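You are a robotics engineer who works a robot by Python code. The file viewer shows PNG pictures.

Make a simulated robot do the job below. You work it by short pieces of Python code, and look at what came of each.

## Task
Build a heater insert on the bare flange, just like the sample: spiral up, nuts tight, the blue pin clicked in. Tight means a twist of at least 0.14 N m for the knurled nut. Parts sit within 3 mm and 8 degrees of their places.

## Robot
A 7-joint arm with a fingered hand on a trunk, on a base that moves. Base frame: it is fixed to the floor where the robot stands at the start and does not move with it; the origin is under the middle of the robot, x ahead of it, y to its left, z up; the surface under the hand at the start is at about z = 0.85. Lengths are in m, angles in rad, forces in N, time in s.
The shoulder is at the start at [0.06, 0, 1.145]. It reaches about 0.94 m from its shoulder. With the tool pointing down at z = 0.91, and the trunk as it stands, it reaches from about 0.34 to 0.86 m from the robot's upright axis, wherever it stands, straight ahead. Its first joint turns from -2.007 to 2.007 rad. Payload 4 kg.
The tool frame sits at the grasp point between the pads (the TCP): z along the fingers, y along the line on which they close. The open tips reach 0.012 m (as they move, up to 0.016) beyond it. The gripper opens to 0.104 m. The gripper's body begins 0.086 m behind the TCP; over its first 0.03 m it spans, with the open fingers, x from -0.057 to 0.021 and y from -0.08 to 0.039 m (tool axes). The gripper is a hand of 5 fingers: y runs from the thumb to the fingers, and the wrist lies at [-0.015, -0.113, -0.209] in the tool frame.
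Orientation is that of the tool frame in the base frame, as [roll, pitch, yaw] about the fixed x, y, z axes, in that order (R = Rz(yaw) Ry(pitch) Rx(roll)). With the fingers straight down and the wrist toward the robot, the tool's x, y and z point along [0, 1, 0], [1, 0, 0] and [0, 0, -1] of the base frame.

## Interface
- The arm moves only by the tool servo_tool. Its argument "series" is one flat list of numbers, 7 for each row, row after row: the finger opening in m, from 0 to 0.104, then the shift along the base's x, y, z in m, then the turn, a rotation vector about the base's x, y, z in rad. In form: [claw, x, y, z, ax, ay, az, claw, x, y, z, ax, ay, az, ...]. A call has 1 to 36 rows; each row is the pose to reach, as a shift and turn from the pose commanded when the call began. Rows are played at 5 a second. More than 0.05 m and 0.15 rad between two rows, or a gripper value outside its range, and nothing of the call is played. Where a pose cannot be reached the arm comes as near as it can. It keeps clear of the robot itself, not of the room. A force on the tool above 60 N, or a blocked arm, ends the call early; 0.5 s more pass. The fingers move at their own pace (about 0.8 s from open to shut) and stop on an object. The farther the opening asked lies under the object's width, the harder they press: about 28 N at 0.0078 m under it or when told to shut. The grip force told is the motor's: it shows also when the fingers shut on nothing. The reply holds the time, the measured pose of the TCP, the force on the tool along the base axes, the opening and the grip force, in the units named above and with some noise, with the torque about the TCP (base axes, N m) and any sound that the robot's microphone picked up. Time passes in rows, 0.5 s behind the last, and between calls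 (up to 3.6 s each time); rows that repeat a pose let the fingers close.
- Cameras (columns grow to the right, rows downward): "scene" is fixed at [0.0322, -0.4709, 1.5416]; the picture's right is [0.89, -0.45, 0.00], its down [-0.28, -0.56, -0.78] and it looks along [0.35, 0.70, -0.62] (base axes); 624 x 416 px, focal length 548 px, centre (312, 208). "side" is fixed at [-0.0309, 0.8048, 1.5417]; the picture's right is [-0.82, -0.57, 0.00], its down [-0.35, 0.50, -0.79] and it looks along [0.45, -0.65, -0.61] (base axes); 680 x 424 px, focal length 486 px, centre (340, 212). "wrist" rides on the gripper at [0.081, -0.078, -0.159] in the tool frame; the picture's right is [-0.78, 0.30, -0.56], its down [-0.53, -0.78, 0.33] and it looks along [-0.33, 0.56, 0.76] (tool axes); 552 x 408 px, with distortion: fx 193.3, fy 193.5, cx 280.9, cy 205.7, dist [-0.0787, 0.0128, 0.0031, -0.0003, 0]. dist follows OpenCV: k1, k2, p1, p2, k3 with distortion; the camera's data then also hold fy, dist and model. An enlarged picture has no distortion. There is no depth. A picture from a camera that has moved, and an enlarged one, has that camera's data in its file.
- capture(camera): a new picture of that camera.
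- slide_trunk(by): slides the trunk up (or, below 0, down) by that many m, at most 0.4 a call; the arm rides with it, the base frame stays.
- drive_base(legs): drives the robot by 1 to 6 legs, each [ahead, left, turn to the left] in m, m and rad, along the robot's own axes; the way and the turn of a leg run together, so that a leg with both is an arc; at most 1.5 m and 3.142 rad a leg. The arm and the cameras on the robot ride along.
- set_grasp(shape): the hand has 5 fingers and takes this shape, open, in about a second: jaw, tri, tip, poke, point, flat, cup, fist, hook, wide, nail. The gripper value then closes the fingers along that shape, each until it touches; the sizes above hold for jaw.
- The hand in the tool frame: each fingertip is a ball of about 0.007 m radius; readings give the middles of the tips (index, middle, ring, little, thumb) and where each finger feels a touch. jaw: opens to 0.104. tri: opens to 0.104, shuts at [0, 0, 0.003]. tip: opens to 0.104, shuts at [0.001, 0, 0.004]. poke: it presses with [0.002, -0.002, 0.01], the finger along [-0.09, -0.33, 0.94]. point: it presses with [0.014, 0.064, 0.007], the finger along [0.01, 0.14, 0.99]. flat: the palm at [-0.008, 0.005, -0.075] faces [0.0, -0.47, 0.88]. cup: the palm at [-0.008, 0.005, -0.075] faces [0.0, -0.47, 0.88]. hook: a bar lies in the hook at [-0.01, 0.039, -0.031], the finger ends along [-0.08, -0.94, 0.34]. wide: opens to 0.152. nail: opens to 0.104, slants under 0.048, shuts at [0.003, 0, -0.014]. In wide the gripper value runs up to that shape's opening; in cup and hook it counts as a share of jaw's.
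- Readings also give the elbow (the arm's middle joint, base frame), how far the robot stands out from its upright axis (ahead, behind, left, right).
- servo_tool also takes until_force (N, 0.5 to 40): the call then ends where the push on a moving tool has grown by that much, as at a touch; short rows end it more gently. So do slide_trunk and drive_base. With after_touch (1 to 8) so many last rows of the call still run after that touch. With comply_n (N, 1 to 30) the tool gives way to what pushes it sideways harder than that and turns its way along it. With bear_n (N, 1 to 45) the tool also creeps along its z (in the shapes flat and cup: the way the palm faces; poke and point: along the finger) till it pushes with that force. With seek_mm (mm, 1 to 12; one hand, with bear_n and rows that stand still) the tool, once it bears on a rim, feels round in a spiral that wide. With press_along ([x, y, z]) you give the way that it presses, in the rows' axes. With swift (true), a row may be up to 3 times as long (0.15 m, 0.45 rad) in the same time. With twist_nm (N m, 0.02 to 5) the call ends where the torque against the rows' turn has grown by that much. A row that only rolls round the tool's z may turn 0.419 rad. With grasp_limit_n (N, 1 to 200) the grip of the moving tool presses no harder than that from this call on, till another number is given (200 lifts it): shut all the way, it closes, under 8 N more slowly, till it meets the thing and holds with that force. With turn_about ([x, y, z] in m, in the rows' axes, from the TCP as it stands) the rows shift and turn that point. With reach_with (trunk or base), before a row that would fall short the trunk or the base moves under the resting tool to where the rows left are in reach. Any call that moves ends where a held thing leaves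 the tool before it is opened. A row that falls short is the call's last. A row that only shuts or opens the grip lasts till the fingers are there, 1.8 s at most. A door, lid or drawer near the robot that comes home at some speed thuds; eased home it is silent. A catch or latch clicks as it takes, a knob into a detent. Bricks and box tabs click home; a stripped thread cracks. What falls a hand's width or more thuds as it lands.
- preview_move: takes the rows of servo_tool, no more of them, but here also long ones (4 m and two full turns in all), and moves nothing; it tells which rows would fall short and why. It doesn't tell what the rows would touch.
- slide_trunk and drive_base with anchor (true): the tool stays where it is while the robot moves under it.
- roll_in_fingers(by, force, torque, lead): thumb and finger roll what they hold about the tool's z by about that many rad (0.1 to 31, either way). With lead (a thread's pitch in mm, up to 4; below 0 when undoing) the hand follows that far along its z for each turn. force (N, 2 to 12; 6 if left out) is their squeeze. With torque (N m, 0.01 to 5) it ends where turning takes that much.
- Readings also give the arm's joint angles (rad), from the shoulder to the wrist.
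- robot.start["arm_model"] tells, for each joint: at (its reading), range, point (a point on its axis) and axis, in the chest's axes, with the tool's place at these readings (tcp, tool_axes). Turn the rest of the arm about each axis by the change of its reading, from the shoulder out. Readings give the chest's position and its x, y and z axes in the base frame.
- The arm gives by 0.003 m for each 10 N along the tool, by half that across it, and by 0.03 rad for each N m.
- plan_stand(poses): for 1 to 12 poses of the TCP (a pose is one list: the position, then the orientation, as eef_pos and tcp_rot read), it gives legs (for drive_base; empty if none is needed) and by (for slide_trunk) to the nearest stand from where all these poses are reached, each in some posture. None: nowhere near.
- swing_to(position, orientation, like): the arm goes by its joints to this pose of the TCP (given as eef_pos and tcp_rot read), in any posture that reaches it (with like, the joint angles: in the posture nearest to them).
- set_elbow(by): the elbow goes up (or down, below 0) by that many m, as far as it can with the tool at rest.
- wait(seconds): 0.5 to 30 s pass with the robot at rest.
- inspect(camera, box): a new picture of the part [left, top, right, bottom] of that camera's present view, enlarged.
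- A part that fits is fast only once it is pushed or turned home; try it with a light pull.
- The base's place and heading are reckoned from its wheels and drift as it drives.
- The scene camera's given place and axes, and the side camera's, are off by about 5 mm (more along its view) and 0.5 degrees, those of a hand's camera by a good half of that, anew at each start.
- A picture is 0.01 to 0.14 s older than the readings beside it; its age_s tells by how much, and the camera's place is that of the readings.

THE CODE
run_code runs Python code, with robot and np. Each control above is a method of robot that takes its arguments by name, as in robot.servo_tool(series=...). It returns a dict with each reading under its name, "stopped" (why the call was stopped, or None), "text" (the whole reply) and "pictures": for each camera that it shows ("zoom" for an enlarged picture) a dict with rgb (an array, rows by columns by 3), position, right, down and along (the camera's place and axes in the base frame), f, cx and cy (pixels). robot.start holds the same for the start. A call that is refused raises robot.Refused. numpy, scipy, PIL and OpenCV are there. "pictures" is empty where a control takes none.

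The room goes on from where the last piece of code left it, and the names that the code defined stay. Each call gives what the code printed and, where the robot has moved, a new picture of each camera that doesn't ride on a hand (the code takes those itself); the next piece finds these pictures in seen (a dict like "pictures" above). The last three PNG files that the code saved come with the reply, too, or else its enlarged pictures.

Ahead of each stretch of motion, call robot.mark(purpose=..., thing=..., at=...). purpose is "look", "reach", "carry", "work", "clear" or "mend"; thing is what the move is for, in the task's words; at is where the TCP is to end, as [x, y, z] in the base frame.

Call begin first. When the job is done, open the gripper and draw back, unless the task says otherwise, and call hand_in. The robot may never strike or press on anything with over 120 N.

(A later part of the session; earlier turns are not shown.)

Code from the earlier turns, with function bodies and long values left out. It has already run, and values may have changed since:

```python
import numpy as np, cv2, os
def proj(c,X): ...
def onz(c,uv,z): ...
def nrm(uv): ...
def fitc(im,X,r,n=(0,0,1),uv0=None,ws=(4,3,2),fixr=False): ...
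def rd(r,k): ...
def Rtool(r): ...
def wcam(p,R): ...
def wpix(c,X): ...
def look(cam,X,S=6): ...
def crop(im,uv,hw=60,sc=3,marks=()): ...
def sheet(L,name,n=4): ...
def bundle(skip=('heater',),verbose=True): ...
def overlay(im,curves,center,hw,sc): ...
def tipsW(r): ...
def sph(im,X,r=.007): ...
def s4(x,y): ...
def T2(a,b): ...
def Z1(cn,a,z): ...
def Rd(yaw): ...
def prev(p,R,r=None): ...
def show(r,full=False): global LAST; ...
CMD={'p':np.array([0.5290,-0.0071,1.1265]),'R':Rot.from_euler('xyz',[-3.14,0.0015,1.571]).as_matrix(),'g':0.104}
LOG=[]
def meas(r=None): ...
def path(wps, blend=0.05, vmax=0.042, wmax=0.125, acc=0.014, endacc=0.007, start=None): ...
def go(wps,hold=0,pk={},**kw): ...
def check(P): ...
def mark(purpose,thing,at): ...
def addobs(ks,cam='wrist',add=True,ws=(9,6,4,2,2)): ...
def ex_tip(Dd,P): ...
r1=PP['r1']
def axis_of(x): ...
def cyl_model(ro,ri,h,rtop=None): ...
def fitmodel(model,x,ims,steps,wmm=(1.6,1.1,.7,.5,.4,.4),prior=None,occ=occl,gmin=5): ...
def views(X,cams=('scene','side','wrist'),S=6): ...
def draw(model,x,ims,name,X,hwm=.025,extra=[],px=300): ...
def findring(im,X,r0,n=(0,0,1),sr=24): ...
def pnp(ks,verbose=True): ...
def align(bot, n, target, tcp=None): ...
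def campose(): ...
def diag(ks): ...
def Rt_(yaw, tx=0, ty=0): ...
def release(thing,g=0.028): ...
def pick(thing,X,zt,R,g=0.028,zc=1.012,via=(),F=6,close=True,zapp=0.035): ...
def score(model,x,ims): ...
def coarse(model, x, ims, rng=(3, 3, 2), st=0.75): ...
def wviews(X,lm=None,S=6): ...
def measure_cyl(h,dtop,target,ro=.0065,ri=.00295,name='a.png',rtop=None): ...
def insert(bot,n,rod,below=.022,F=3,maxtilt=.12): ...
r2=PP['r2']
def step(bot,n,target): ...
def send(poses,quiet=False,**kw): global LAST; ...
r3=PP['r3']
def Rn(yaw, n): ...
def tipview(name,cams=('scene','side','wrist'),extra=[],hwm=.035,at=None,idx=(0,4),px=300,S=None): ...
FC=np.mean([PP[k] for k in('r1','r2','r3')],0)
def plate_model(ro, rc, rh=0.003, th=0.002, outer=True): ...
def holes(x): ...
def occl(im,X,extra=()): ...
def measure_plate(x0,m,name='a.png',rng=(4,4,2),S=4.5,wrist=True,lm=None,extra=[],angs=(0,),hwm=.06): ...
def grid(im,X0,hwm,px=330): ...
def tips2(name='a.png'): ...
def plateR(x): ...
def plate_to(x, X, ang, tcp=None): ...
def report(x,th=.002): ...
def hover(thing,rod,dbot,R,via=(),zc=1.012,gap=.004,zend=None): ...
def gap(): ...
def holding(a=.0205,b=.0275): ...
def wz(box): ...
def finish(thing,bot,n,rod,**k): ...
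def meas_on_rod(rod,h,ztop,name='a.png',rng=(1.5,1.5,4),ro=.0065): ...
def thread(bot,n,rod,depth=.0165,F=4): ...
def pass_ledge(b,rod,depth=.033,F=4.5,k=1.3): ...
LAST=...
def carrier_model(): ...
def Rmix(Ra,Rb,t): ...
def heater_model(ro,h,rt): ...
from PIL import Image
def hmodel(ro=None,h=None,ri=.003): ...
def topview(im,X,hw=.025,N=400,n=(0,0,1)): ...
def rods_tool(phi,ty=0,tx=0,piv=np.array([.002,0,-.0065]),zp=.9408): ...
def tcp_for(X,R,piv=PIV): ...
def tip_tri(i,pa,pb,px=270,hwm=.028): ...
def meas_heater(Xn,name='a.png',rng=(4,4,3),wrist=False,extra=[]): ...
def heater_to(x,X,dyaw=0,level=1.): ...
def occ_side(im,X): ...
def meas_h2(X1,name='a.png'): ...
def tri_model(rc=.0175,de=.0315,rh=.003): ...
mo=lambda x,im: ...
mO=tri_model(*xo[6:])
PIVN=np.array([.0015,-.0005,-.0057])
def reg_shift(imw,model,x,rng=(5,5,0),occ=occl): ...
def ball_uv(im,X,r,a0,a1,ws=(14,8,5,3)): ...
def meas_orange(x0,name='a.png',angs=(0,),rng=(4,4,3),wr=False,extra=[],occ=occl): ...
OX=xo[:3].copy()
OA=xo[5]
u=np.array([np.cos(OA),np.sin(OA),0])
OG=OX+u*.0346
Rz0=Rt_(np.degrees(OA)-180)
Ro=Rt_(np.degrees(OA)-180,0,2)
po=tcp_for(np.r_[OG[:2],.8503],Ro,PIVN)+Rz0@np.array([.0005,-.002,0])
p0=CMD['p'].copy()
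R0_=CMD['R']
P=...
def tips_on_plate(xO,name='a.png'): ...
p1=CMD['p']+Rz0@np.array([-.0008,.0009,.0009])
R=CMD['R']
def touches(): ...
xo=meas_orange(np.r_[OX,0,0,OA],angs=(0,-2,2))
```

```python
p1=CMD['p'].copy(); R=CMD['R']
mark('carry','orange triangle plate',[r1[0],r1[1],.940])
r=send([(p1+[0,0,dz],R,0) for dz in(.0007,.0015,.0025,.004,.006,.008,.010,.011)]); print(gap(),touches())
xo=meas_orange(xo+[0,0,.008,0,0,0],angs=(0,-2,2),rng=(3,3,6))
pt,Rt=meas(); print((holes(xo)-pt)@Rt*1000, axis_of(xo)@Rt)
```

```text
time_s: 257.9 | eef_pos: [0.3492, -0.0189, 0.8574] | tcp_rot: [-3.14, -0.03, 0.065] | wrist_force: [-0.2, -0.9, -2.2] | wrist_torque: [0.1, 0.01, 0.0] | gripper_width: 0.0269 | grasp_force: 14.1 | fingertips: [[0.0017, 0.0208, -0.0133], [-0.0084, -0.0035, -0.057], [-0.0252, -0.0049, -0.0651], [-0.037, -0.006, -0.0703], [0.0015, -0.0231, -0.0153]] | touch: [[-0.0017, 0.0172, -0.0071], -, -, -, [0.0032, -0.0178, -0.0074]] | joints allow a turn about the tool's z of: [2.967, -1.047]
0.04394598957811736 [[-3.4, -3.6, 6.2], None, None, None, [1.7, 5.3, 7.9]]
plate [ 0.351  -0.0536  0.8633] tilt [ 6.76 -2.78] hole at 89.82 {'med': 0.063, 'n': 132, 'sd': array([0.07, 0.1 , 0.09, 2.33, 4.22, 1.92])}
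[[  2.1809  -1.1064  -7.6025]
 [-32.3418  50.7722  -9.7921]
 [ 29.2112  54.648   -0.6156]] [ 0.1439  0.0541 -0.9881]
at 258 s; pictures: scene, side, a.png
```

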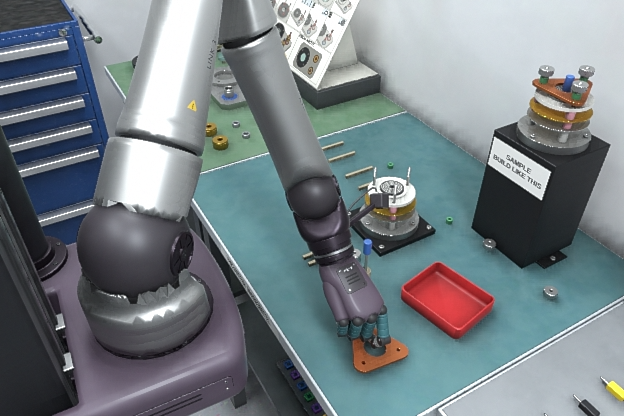

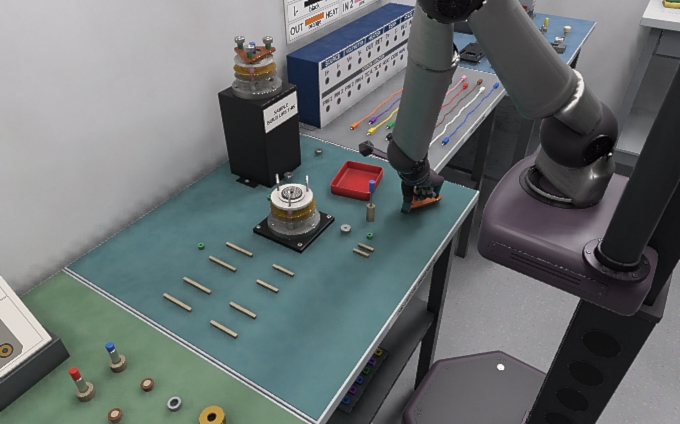

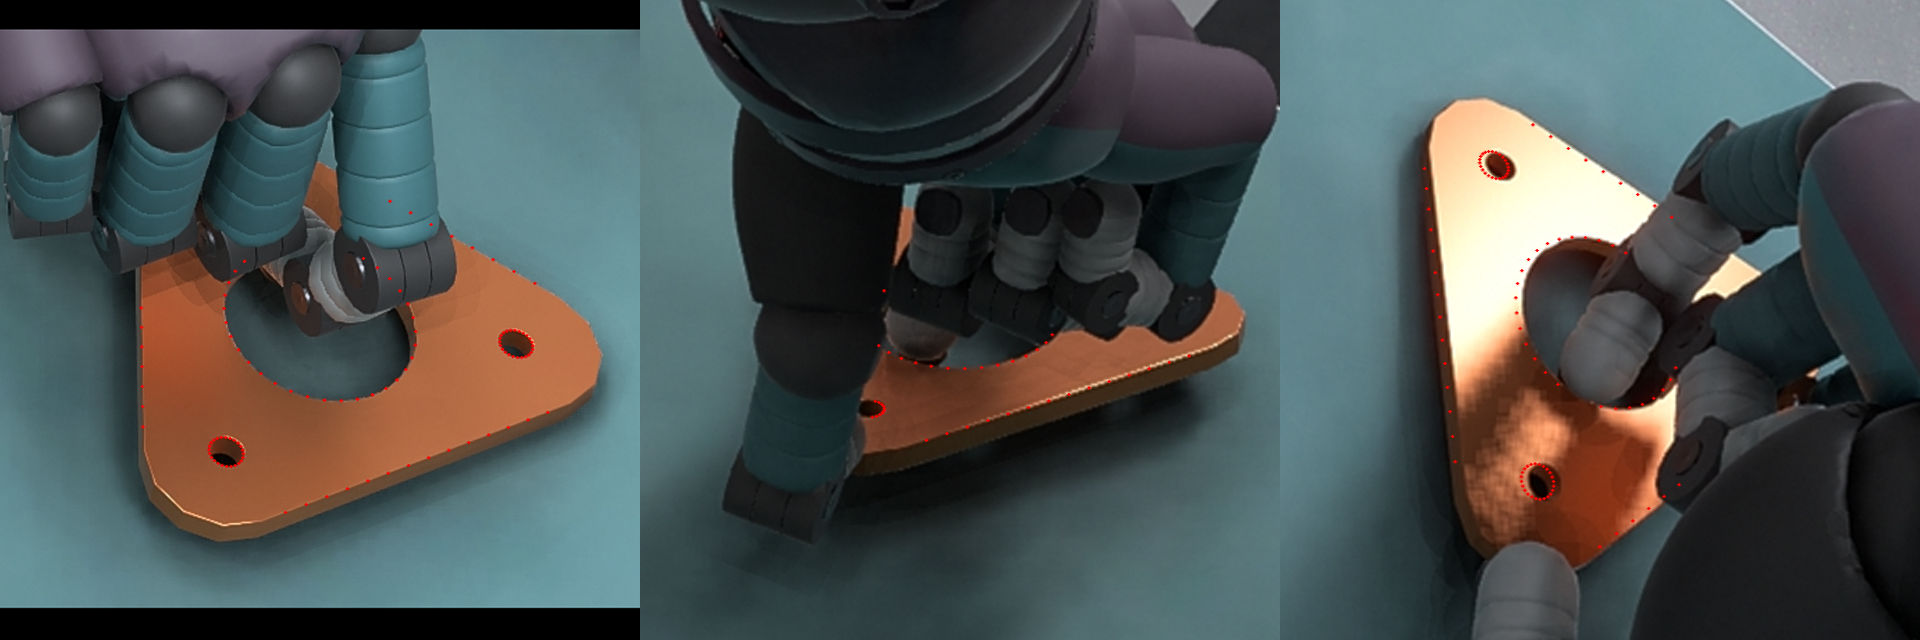

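```python
xo2=meas_orange(xo,angs=(0,),rng=(1,1,1))
for i,(p,R_,r_) in enumerate(LOG):
    if 12<i<21:
        t=r_['text'].split('\n')
        print(i,r_['shape'],' | '.join(l[:200] for l in t if l.startswith(('eef','tcp_rot','wrist_force','mean','gripper_w','grasp_f','touch','stopped','fingertips'))))
print(robot.start['text'][:1200])
```

```text
plate [ 0.351  -0.0537  0.8634] tilt [ 6.76 -2.73] hole at 89.8 {'med': 0.063, 'n': 132, 'sd': array([0.07, 0.1 , 0.09, 2.31, 4.1 , 1.91])}
13 tip eef_pos: [0.5172, 0.1536, 0.9548] | tcp_rot: [3.106, -0.016, 1.572] | wrist_force: [-0.3, 0.6, -0.7] | gripper_width: 0.0095 | grasp_force: 5.2 | fingertips: [[0.0006, 0.0091, 0.0044], [-0.0087, -0.0017, -0.0599], [-0.0251, -0.0037, -0.0666], [-0.0374, -0.0052, -0.0717], [-0.0003, -0.0142, 0.0029]] | touch: [[0.0003, 0.0047, 0.0028], -, -, -, [0.0014, -0.0079, 0.0032]]
14 tip eef_pos: [0.5176, 0.1534, 0.9551] | tcp_rot: [3.108, -0.017, 1.572] | wrist_force: [-0.4, 0.5, -0.2] | mean force: [-0.03, -0.08, -0.28] | gripper_width: 0.0298 | grasp_force: 0.1 | fingertips: [[0.0005, 0.0216, 0.003], [-0.009, -0.0052, -0.0487], [-0.0249, -0.0082, -0.0564], [-0.0358, -0.0083, -0.0629], [-0.0009, -0.0219, 0.0029]]
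15 tip eef_pos: [0.41, 0.4247, 0.8817] | tcp_rot: [3.132, -0.126, 0.084] | wrist_force: [0.2, 0.1, 0.2] | gripper_width: 0.0966 | grasp_force: 0.0 | fingertips: [[0.0003, 0.0588, 0.0022], [-0.0092, -0.0033, -0.0476], [-0.0253, -0.0071, -0.0546], [-0.0358, -0.0083, -0.0629], [-0.0003, -0.0587, 0.0019]]
16 tri eef_pos: [0.4093, 0.4226, 0.8627] | tcp_rot: [3.111, -0.122, 0.089] | wrist_force: [0.4, -0.2, 0.3] | gripper_width: 0.1022 | grasp_force: 0.1 | fingertips: [[0.0097, 0.0588, 0.0032], [-0.0088, 0.059, 0.0031], [-0.0253, -0.0071, -0.0546], [-0.0358, -0.0083, -0.0629], [-0.0003, -0.0587, 0.0019]]
17 tri eef_pos: [0.4081, 0.4239, 0.8616] | tcp_rot: [3.109, -0.122, 0.089] | wrist_force: [0.2, -0.7, 4.5] | mean force: [0.12, 0.01, 4.3] | gripper_width: 0.0938 | grasp_force: 10.0 | fingertips: [[0.0086, 0.0505, 0.0037], [-0.0089, 0.0529, 0.0039], [-0.0248, -0.0063, -0.062], [-0.0368, -0.0067, -0.0686], [-0.0014, -0.0529, 0.0035]] | touch: [[0.0077, 0.0466, 0.0039], [-0.0104, 0.053, 0.0101], -, -, [0.0003, -0.0482, 0.0052]]
18 tri eef_pos: [0.409, 0.4251, 0.8766] | tcp_rot: [3.11, -0.122, 0.087] | wrist_force: [0.4, -0.3, -0.6] | gripper_width: 0.0725 | grasp_force: 9.9 | fingertips: [[0.0083, 0.0382, 0.0045], [-0.0089, 0.0417, 0.0045], [-0.0252, -0.0036, -0.0661], [-0.0371, -0.0055, -0.0713], [0.0005, -0.0338, 0.0041]] | stopped in row 5: the held thing left the tool; the commanded pose is now the measured one
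19 tri eef_pos: [0.4343, 0.418, 0.8939] | tcp_rot: [3.039, -0.044, 1.222] | wrist_force: [0.0, 0.5, -0.4] | gripper_width: 0.0986 | grasp_force: 0.1 | fingertips: [[0.0093, 0.0575, 0.003], [-0.0094, 0.059, 0.0039], [-0.0255, -0.0078, -0.0568], [-0.0367, -0.0082, -0.0613], [-0.0005, -0.0589, 0.0022]]
20 nail eef_pos: [0.4339, 0.4175, 0.8795] | tcp_rot: [3.039, -0.044, 1.222] | wrist_force: [-0.5, 0.2, -0.8] | gripper_width: 0.0462 | grasp_force: 0.3 | fingertips: [[0.0011, 0.0296, -0.0135], [-0.0078, -0.0036, -0.0466], [-0.0255, -0.0078, -0.0568], [-0.0367, -0.0082, -0.0613], [0.001, -0.0312, -0.0128]]
time_s: 0.0
eef_pos: [0.5291, -0.0072, 1.1262]
tcp_rot: [-3.14, 0.001, 1.571]
wrist_force: [0.8, 0.4, -0.1]
wrist_torque: [0.01, 0.02, 0.01]
gripper_width: 0.1035
grasp_force: 0.1
shape: jaw
fingertips: [[0.006, 0.0583, 0.0033], [-0.0115, 0.0592, 0.0045], [-0.0286, 0.059, -0.0001], [-0.0435, 0.0574, -0.0192], [-0.0001, -0.0588, 0.0019]]
joint angles: [0.01, 0.124, -0.058, 1.913, 0.105, 0.463, -0.145]
elbow: [0.103, -0.0016, 1.4946]
trunk travel left (down, up): [-0.725, 0.265]
robot x, y, heading: [0.0024, 0.0024, -0.002]
stands out: [0.606, 0.276, 0.276, 0.276]
chest position: [0.0012, 0.0008, 1.1451]
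chest axes: [[1.0, 0.0, -0.001], [0.0, 1.0, -0.0006], [0.001, 0.0006, 1.0]]
at 258 s; pictures: a.png
```

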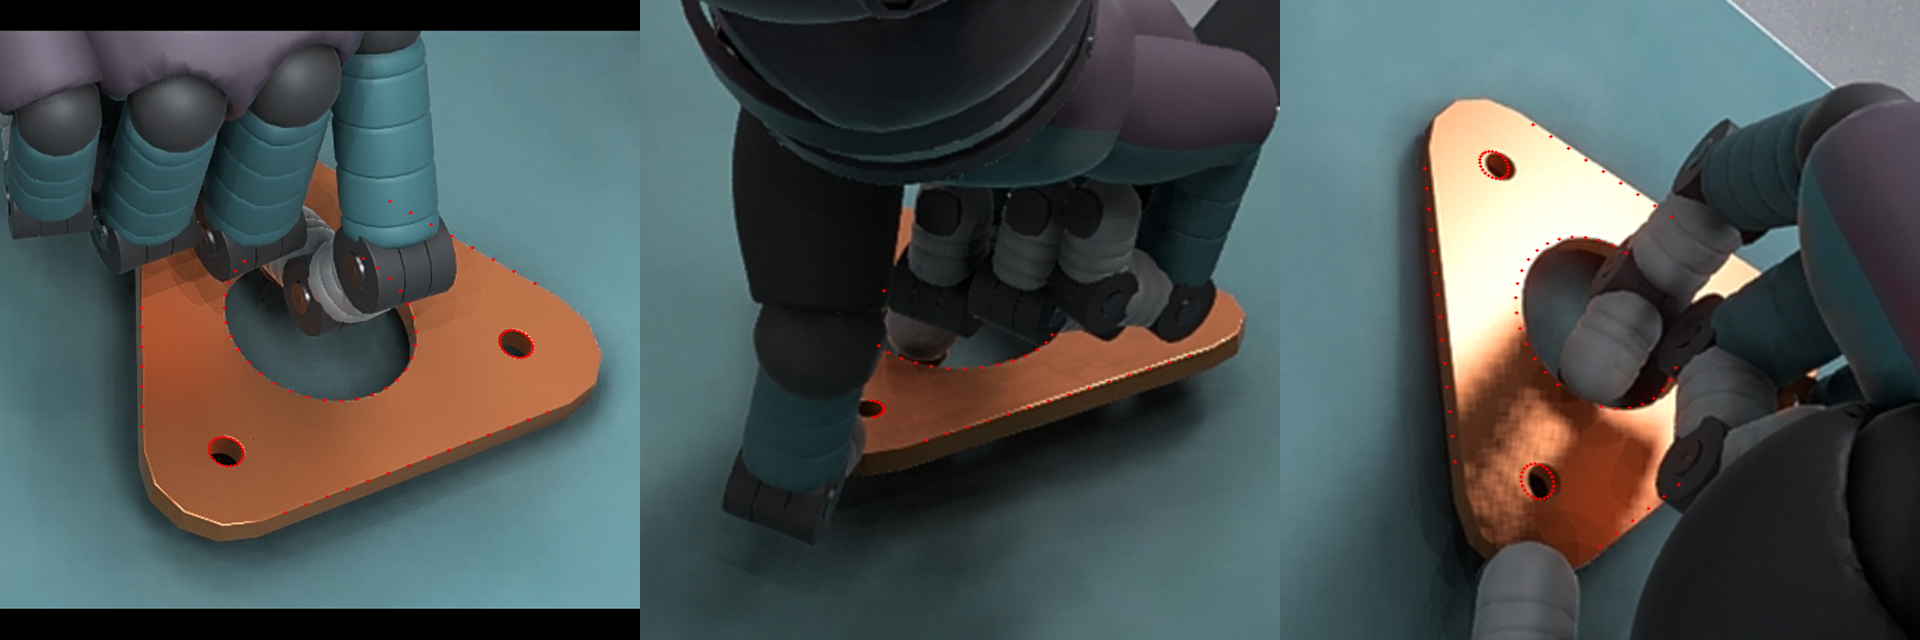

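```python
T=tipsW(LAST); L=[]
for i in (0,4):
    for cn in ('scene','side','wrist'):
        Xc=T[i]-[0,0,.005]; im=look(cn,Xc); hw=im.c['f']*.016/np.linalg.norm(im.c['p']-Xc); a=overlay(im,[],Xc,hw,270/hw)
        L.append(np.clip(255*(a/255.)**.6,0,255).astype(np.uint8))
sheet(L,'a.png',3)
```

```text
at 258 s; pictures: a.png
```

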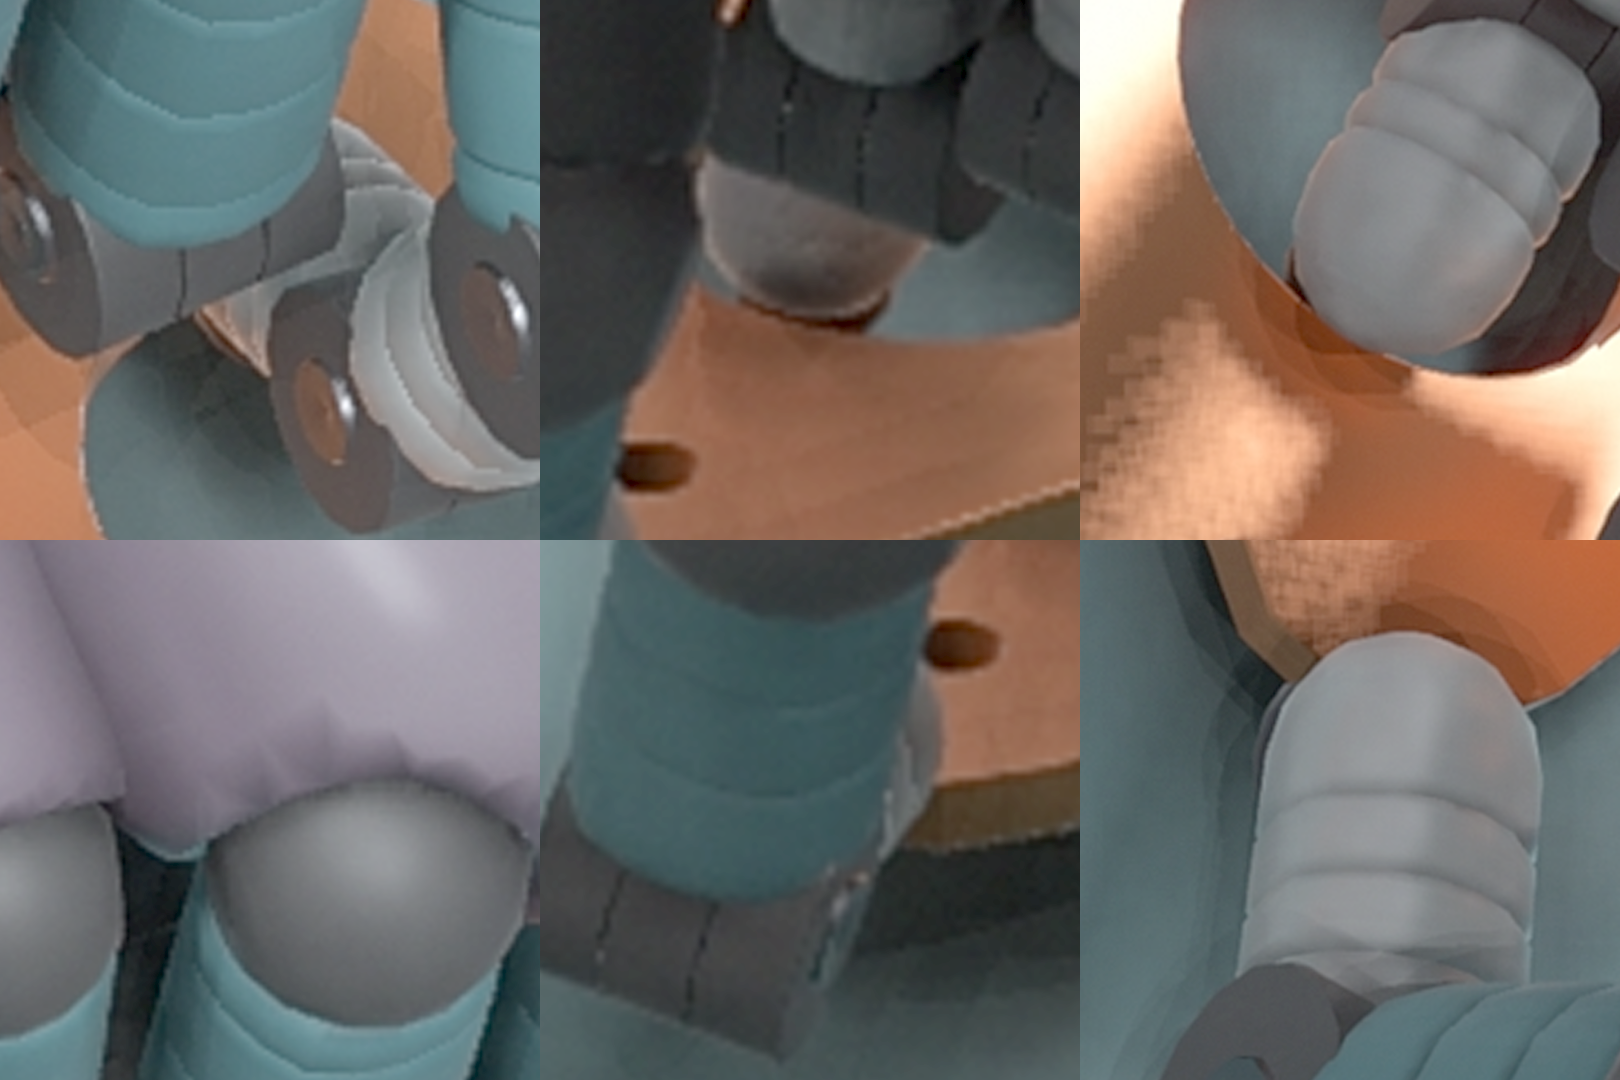

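```python
p0=CMD['p'].copy(); R=CMD['R']
mark('mend','orange triangle plate',p0-[0,0,.0095])
r=send([(p0-[0,0,dz],R,0) for dz in(.002,.0045,.007,.0085,.0095)]+[(p0-[0,0,.0095],R,.038)],until_force=6)
xo=meas_orange(np.r_[xo[:2],.8555,0,0,xo[5]],angs=(0,-3,3),rng=(3,3,1))
OX=xo[:3].copy(); OA=xo[5]; ue=np.array([np.cos(OA+np.pi/3),np.sin(OA+np.pi/3),0]); OG=OX+ue*.0251
yw=np.degrees(OA)+60-180; Rz0=Rt_(yw); Ro=Rt_(yw,9,-3)
po=tcp_for(np.r_[OG[:2],.8503],Ro,np.array([.0005,-.0005,-.0068]))+[0,0,.0013]
p0=CMD['p'].copy()
P=path([(p0+[0,0,.016],None,.036),(po+[0,0,.017],Ro,.027),(po+[0,0,.009],Ro,.027)],blend=[.008,.008],wmax=.11)
print(yw,po,len(P),check(P))
```

```text
time_s: 260.3 | eef_pos: [0.3475, -0.0188, 0.8483] | tcp_rot: [3.142, -0.03, 0.065] | wrist_force: [0.4, -0.5, 0.5] | wrist_torque: [0.01, 0.0, -0.01] | gripper_width: 0.0383 | grasp_force: 0.1 | fingertips: [[0.0005, 0.0266, -0.0139], [-0.0089, -0.004, -0.0487], [-0.0248, -0.0072, -0.0578], [-0.0361, -0.0079, -0.0629], [0.0016, -0.0271, -0.0149]] | joints allow a turn about the tool's z of: [2.967, -0.873]
plate [ 0.3509 -0.053   0.8555] tilt [-0.09 -0.09] hole at 89.49 {'med': 0.062, 'n': 127, 'sd': array([0.07, 0.1 , 0.09, 2.59, 4.41, 2.15])}
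-30.505563036167416 [ 0.3284 -0.0407  0.8448] 14 every row is in reach
at 260 s; pictures: scene, side, a.png
```

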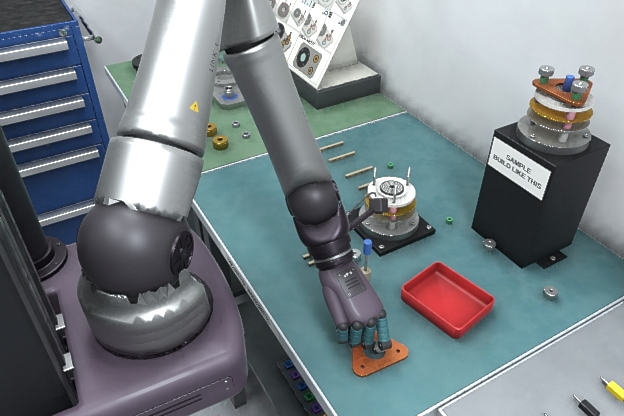

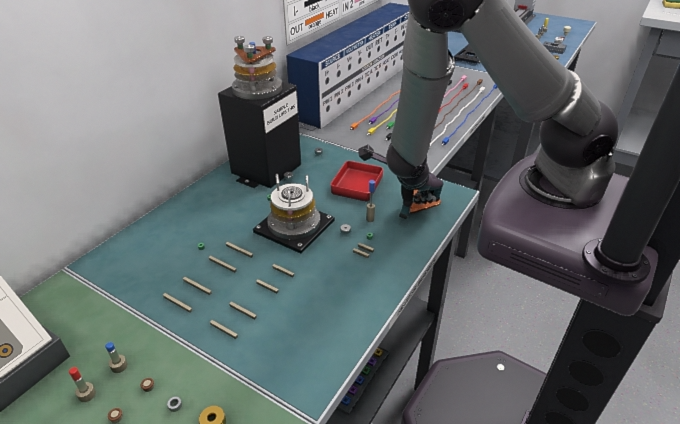

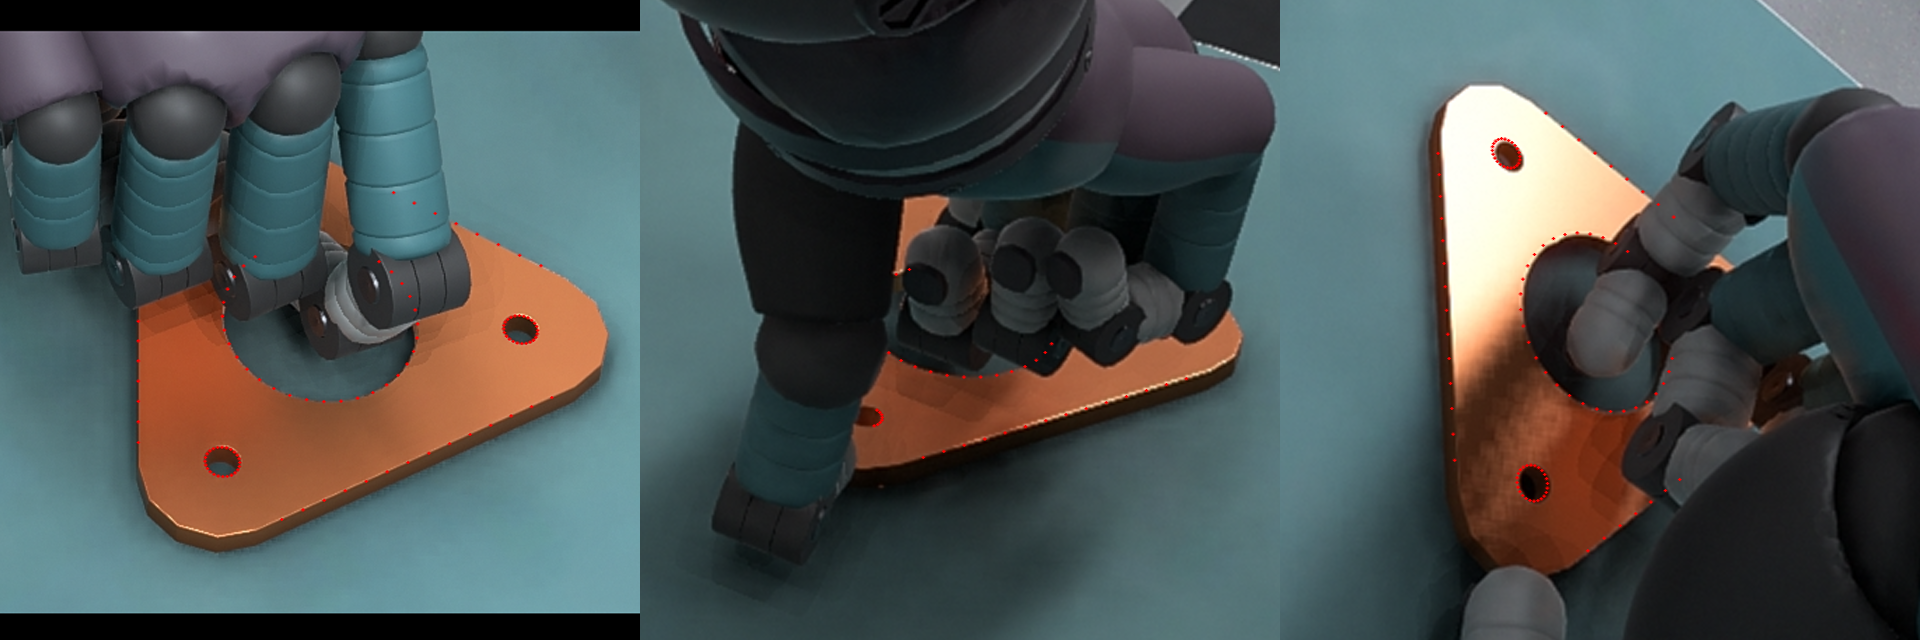

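```python
P=path([(p0+[0,0,.016],None,.036),(po+[0,0,.017],Ro,.023),(po+[0,0,.008],Ro,.023)],blend=[.008,.008],wmax=.11)
mark('reach','orange triangle plate',po); r=send(P+[P[-1]]); print(rd(LAST,'joint angles'))
def tips_on_plate(xO,name='a.png'):
    imw=look('wrist',OG+[0,0,.005],S=3); dsh=reg_shift(imw,mO,xO); T=tipsW(LAST)
    ut,e1,c1=ball_uv(imw,T[4]+dsh,.0078,-175,-5,ws=(9,6,4,3)); ui,e2,c2=ball_uv(imw,T[0]+dsh,.0064,60,200,ws=(9,6,4,3)); print(e1,e2)
    for nme,uv,z in(('thumb',ut,T[4][2]),('index',ui,T[0][2])): print(nme,np.round((onz(imw.c,uv,z+dsh[2])-dsh-OG)@Rz0*1000,2))
    print('by readings',np.round((T[[4,0]]-OG)@Rz0*1000,2))
    Xc=OG+dsh+[0,0,.005]; hw=imw.c['f']*.045/np.linalg.norm(imw.c['p']-Xc)
    Image.fromarray(crop(imw,proj(imw.c,Xc),hw,400/hw,[proj(imw.c,mO(xO,imw)[0]+dsh),c1,c2])).save(name)
tips_on_plate(np.r_[OX,0,0,OA]); tips2('b.png')
```

```text
time_s: 263.6 | eef_pos: [0.3289, -0.04, 0.8533] | tcp_rot: [-2.979, 0.056, 1.046] | wrist_force: [0.1, 0.5, -0.6] | wrist_torque: [-0.02, -0.01, 0.03] | gripper_width: 0.0241 | grasp_force: 0.0 | fingertips: [[0.002, 0.0187, -0.014], [-0.0089, -0.004, -0.0487], [-0.025, -0.0067, -0.0558], [-0.0353, -0.0086, -0.0626], [0.0029, -0.0192, -0.0147]] | joints allow a turn about the tool's z of: [0.349, -5.585]
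[-1.107  1.306 -1.107  2.529 -0.855 -0.792  1.944]
apparent shift mm [-1.05 -1.15 -0.71] {'med': 0.079, 'n': 102, 'sd': array([0.05, 0.15, 0.24])}
0.26354679478119647 0.19347257178867552
thumb [  2.15 -16.37 -15.24]
index [ 2.63 21.   -8.47]
by readings [[  3.77 -17.09 -15.24]
 [  2.77  20.2   -8.47]]
at 264 s; pictures: scene, side, a.png, b.png
```

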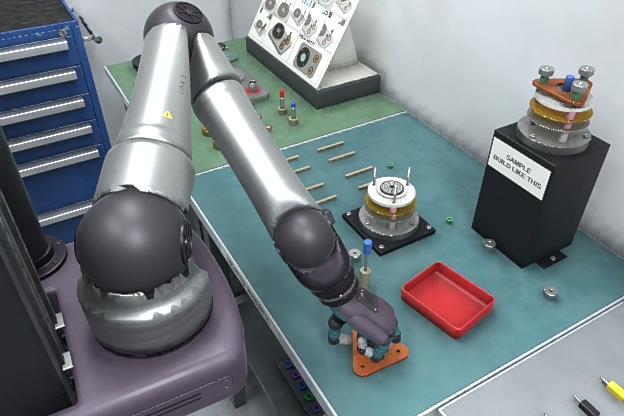

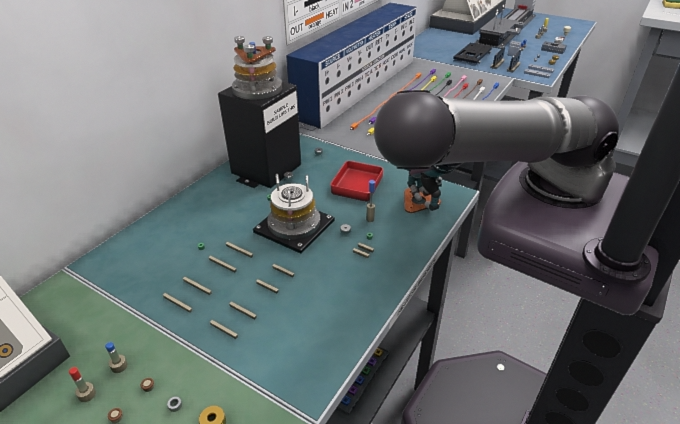

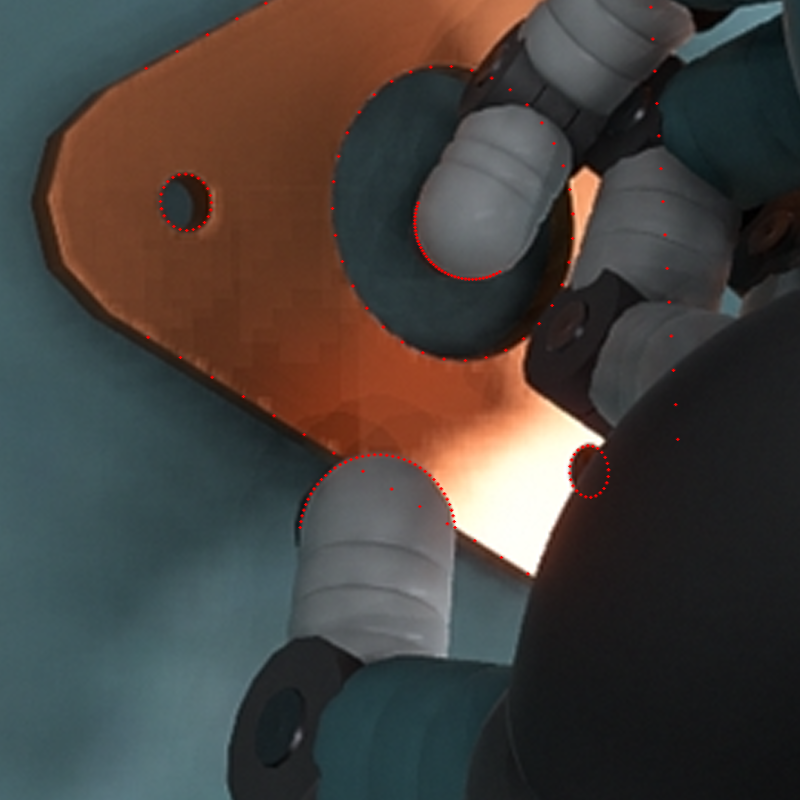

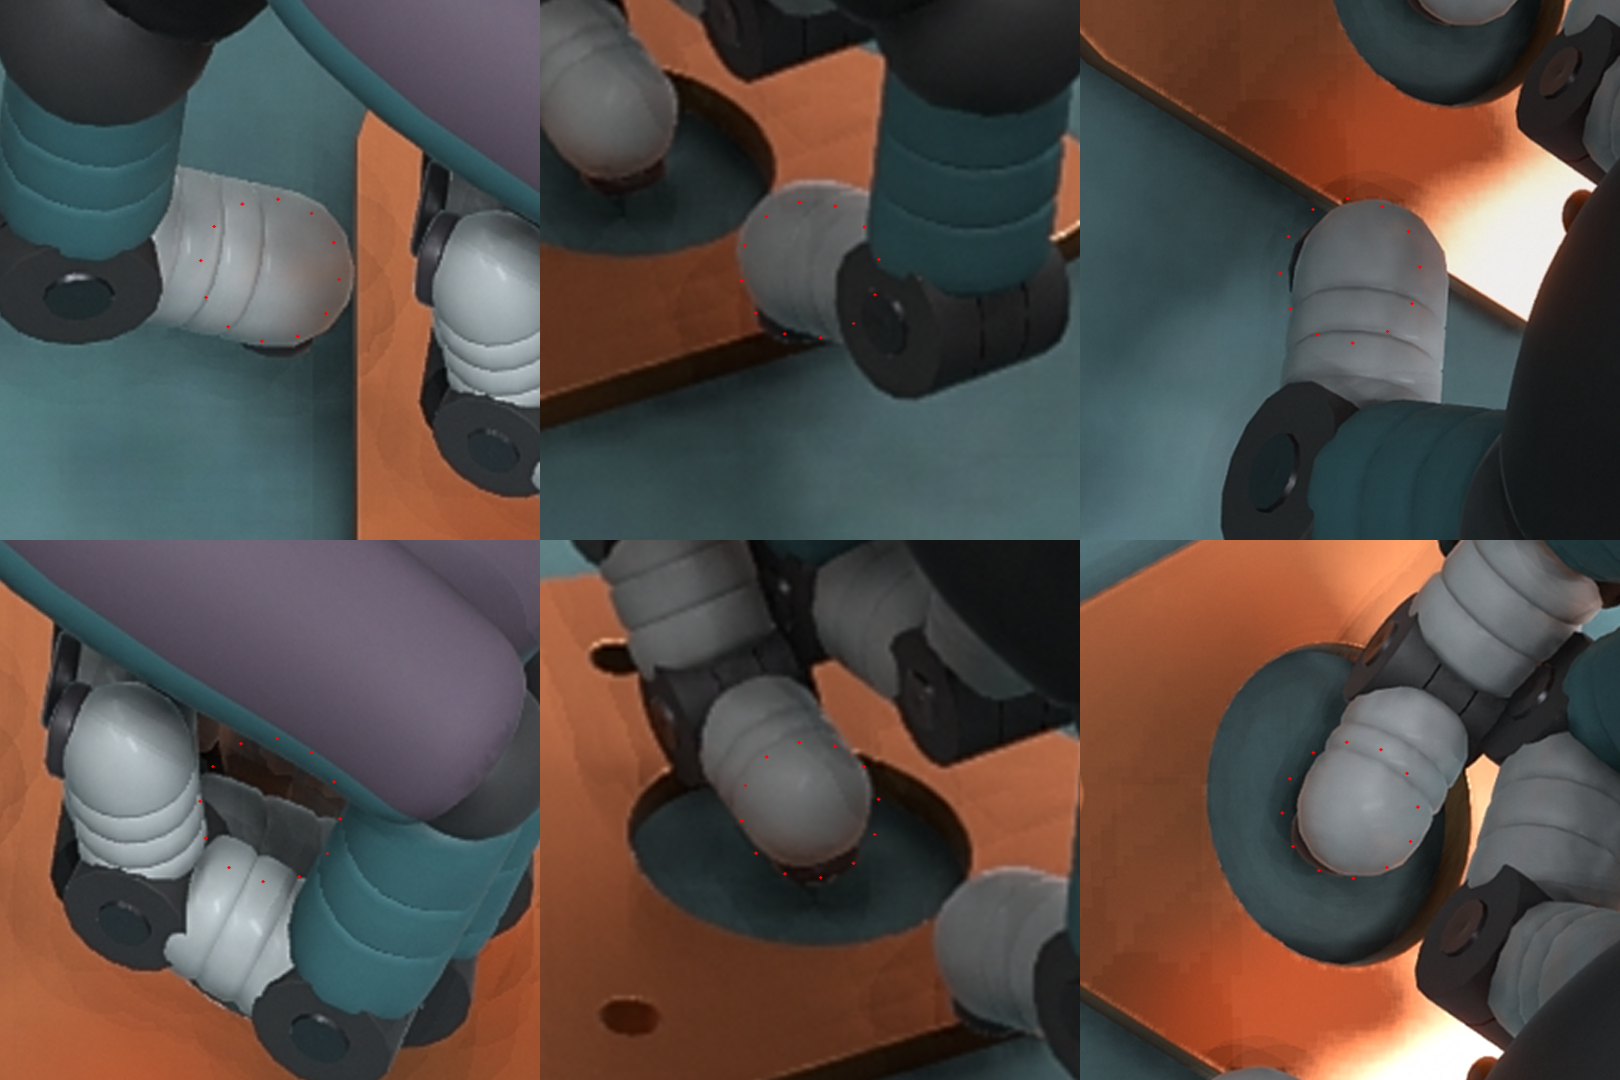

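```python
p0=CMD['p'].copy(); R0_=CMD['R']; R=Rt_(yw,6.8,-2); d=Rz0@np.array([-.0008,-.0025,0])
r=send([(p0+d*f-[0,0,dz],Rmix(R0_,R,f),.022) for f,dz in((.6,.001),(1,.003),(1,.0055),(1,.007),(1,.008),(1,.009),(1,.010),(1,.011))],until_force=4)
if r['stopped']:
    r=send([(CMD['p'],R,0)]*3,grasp_limit_n=24,bear_n=5,press_along=[0,0,-1]); print(gap(),touches())
tips2('b.png')
xo=meas_orange(np.r_[OX,0,0,OA],angs=(0,-2,2),rng=(3,3,1))
```

```text
time_s: 265.6 | eef_pos: [0.3271, -0.0392, 0.8458] | tcp_rot: [-3.025, 0.041, 1.043] | wrist_force: [0.1, 1.0, 0.8] | wrist_torque: [-0.03, -0.03, -0.02] | gripper_width: 0.0219 | grasp_force: 0.1 | fingertips: [[0.0023, 0.0184, -0.0133], [-0.0092, -0.0043, -0.0478], [-0.0248, -0.0072, -0.0548], [-0.0368, -0.0083, -0.0623], [0.0029, -0.0192, -0.0147]] | touch: [[0.005, 0.0234, -0.0071], -, -, -, -] | joints allow a turn about the tool's z of: [3.84, -5.585] | stopped in row 8: the force on the tool changed by as much as was asked; the commanded pose now lies on the row's line, as far along as the tool got
time_s: 267.7 | eef_pos: [0.3268, -0.039, 0.8456] | tcp_rot: [-3.022, 0.04, 1.044] | wrist_force: [2.2, 0.5, 4.7] | mean force: [1.12, 0.45, 6.43] | wrist_torque: [0.03, 0.01, 0.03] | gripper_width: 0.0092 | grasp_force: 24.4 | fingertips: [[0.0027, 0.0111, -0.013], [-0.0093, -0.004, -0.0565], [-0.0251, -0.0058, -0.0642], [-0.0364, -0.006, -0.0688], [0.002, -0.0135, -0.0138]] | touch: [[-0.0005, 0.0059, -0.0082], -, -, -, [-0.002, -0.0086, -0.0067]] | joints allow a turn about the tool's z of: [3.84, -5.585]
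0.024622956768024427 [[-3.2, -5.2, 4.8], None, None, None, [-4.0, 4.9, 7.1]]
plate [ 0.3498 -0.0499  0.8555] tilt [0.05 0.07] hole at 93.01 {'med': 0.051, 'n': 159, 'sd': array([0.04, 0.05, 0.05, 2.13, 2.28, 1.3 ])}
at 268 s; pictures: scene, side, b.png, a.png
```

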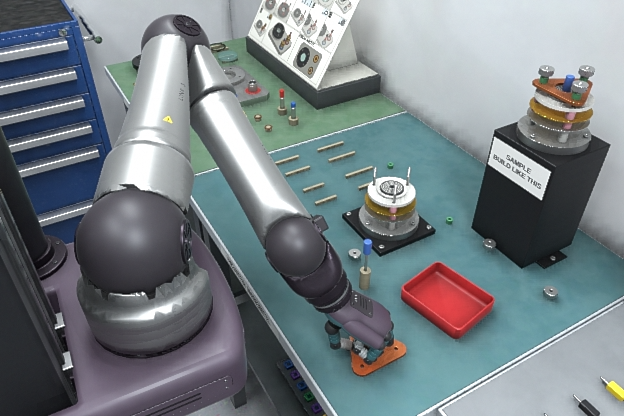

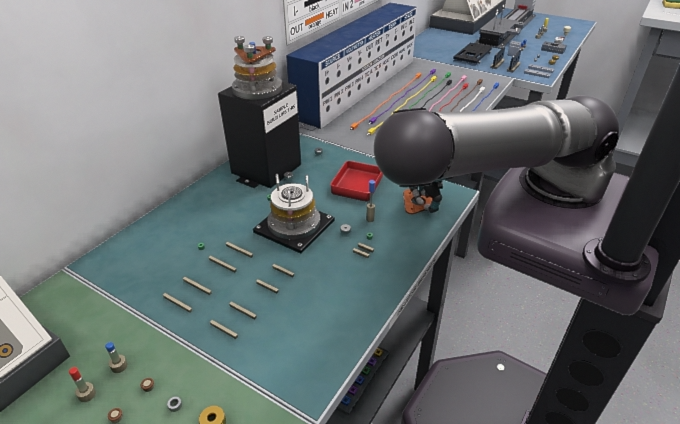

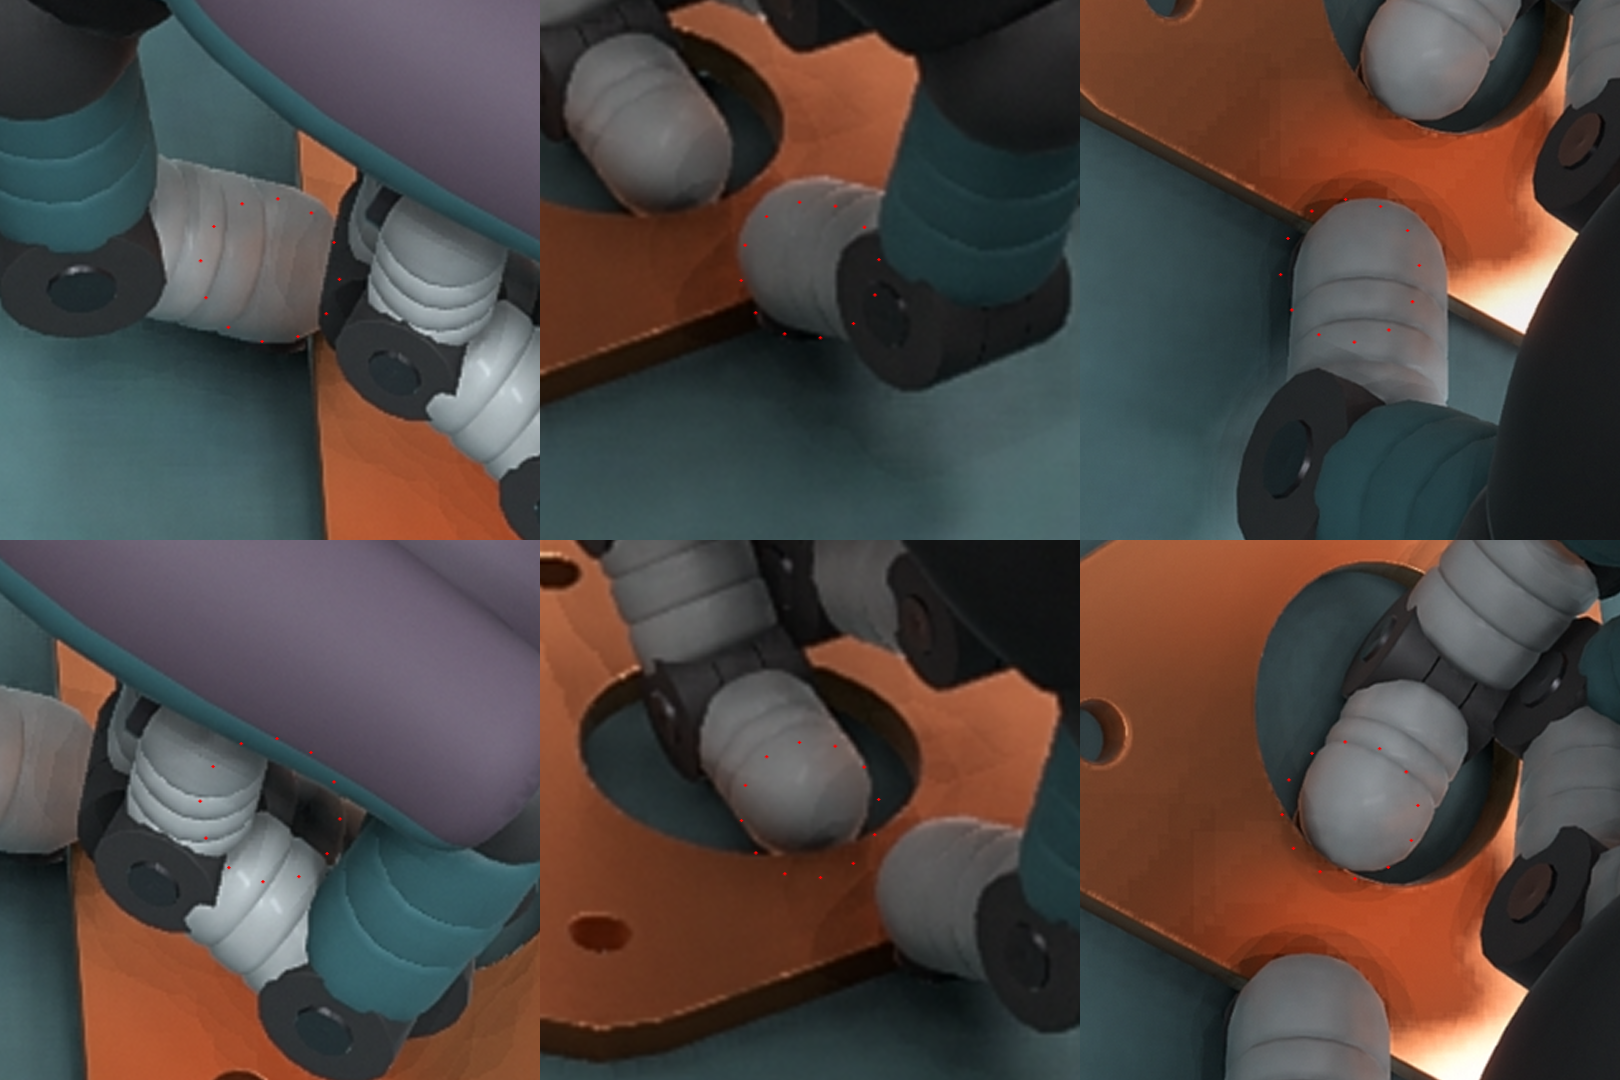

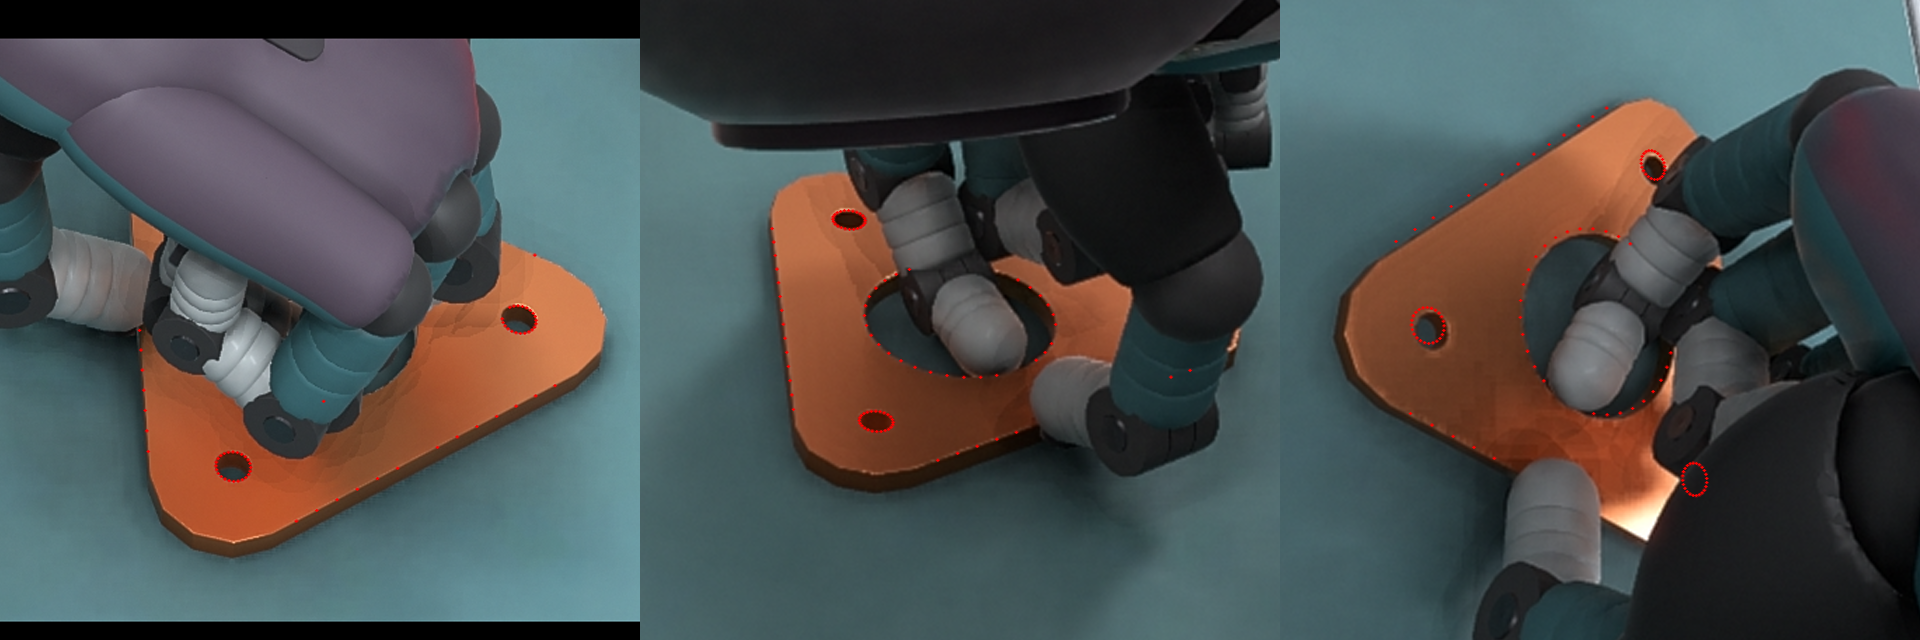

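```python
p1=CMD['p'].copy(); R=CMD['R']
mark('carry','orange triangle plate',[FC[0]-.025,FC[1],.941])
r=send([(p1+[0,0,dz],R,0) for dz in(.001,.0025,.0045,.007,.010,.013,.016,.018)]); print(gap(),touches())
best=None
xo=meas_orange(xo+[0,0,.013,0,0,0],angs=(0,-2,2),rng=(3,3,6))
pt,Rt=meas(); print((holes(xo)-pt)@Rt*1000, axis_of(xo)@Rt); tips2('b.png')
```

```text
time_s: 269.7 | eef_pos: [0.3263, -0.0396, 0.8624] | tcp_rot: [-3.021, 0.04, 1.043] | wrist_force: [0.2, -0.4, -1.3] | wrist_torque: [0.02, 0.03, 0.04] | gripper_width: 0.0082 | grasp_force: 24.1 | fingertips: [[0.0031, 0.0125, -0.0117], [-0.009, -0.0019, -0.0595], [-0.0258, -0.0044, -0.0661], [-0.0373, -0.0048, -0.0714], [0.0019, -0.0137, -0.0152]] | touch: [[0.0, 0.0075, -0.0076], -, -, -, [-0.0003, -0.0092, -0.0061]] | joints allow a turn about the tool's z of: [3.84, -5.585]
0.02645996976566678 [[-3.1, -5.0, 4.1], None, None, None, [-2.2, 4.5, 9.1]]
plate [ 0.3489 -0.0519  0.8691] tilt [ 4.95 -1.24] hole at 88.7 {'med': 0.067, 'n': 161, 'sd': array([0.04, 0.05, 0.05, 2.16, 2.14, 1.36])}
[[ 31.9399   7.1844  -9.6243]
 [-30.3997   6.267   -8.6562]
 [ -0.0533  60.6865 -11.0262]] [-0.015  -0.0352 -0.9993]
at 270 s; pictures: scene, side, a.png, b.png
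```

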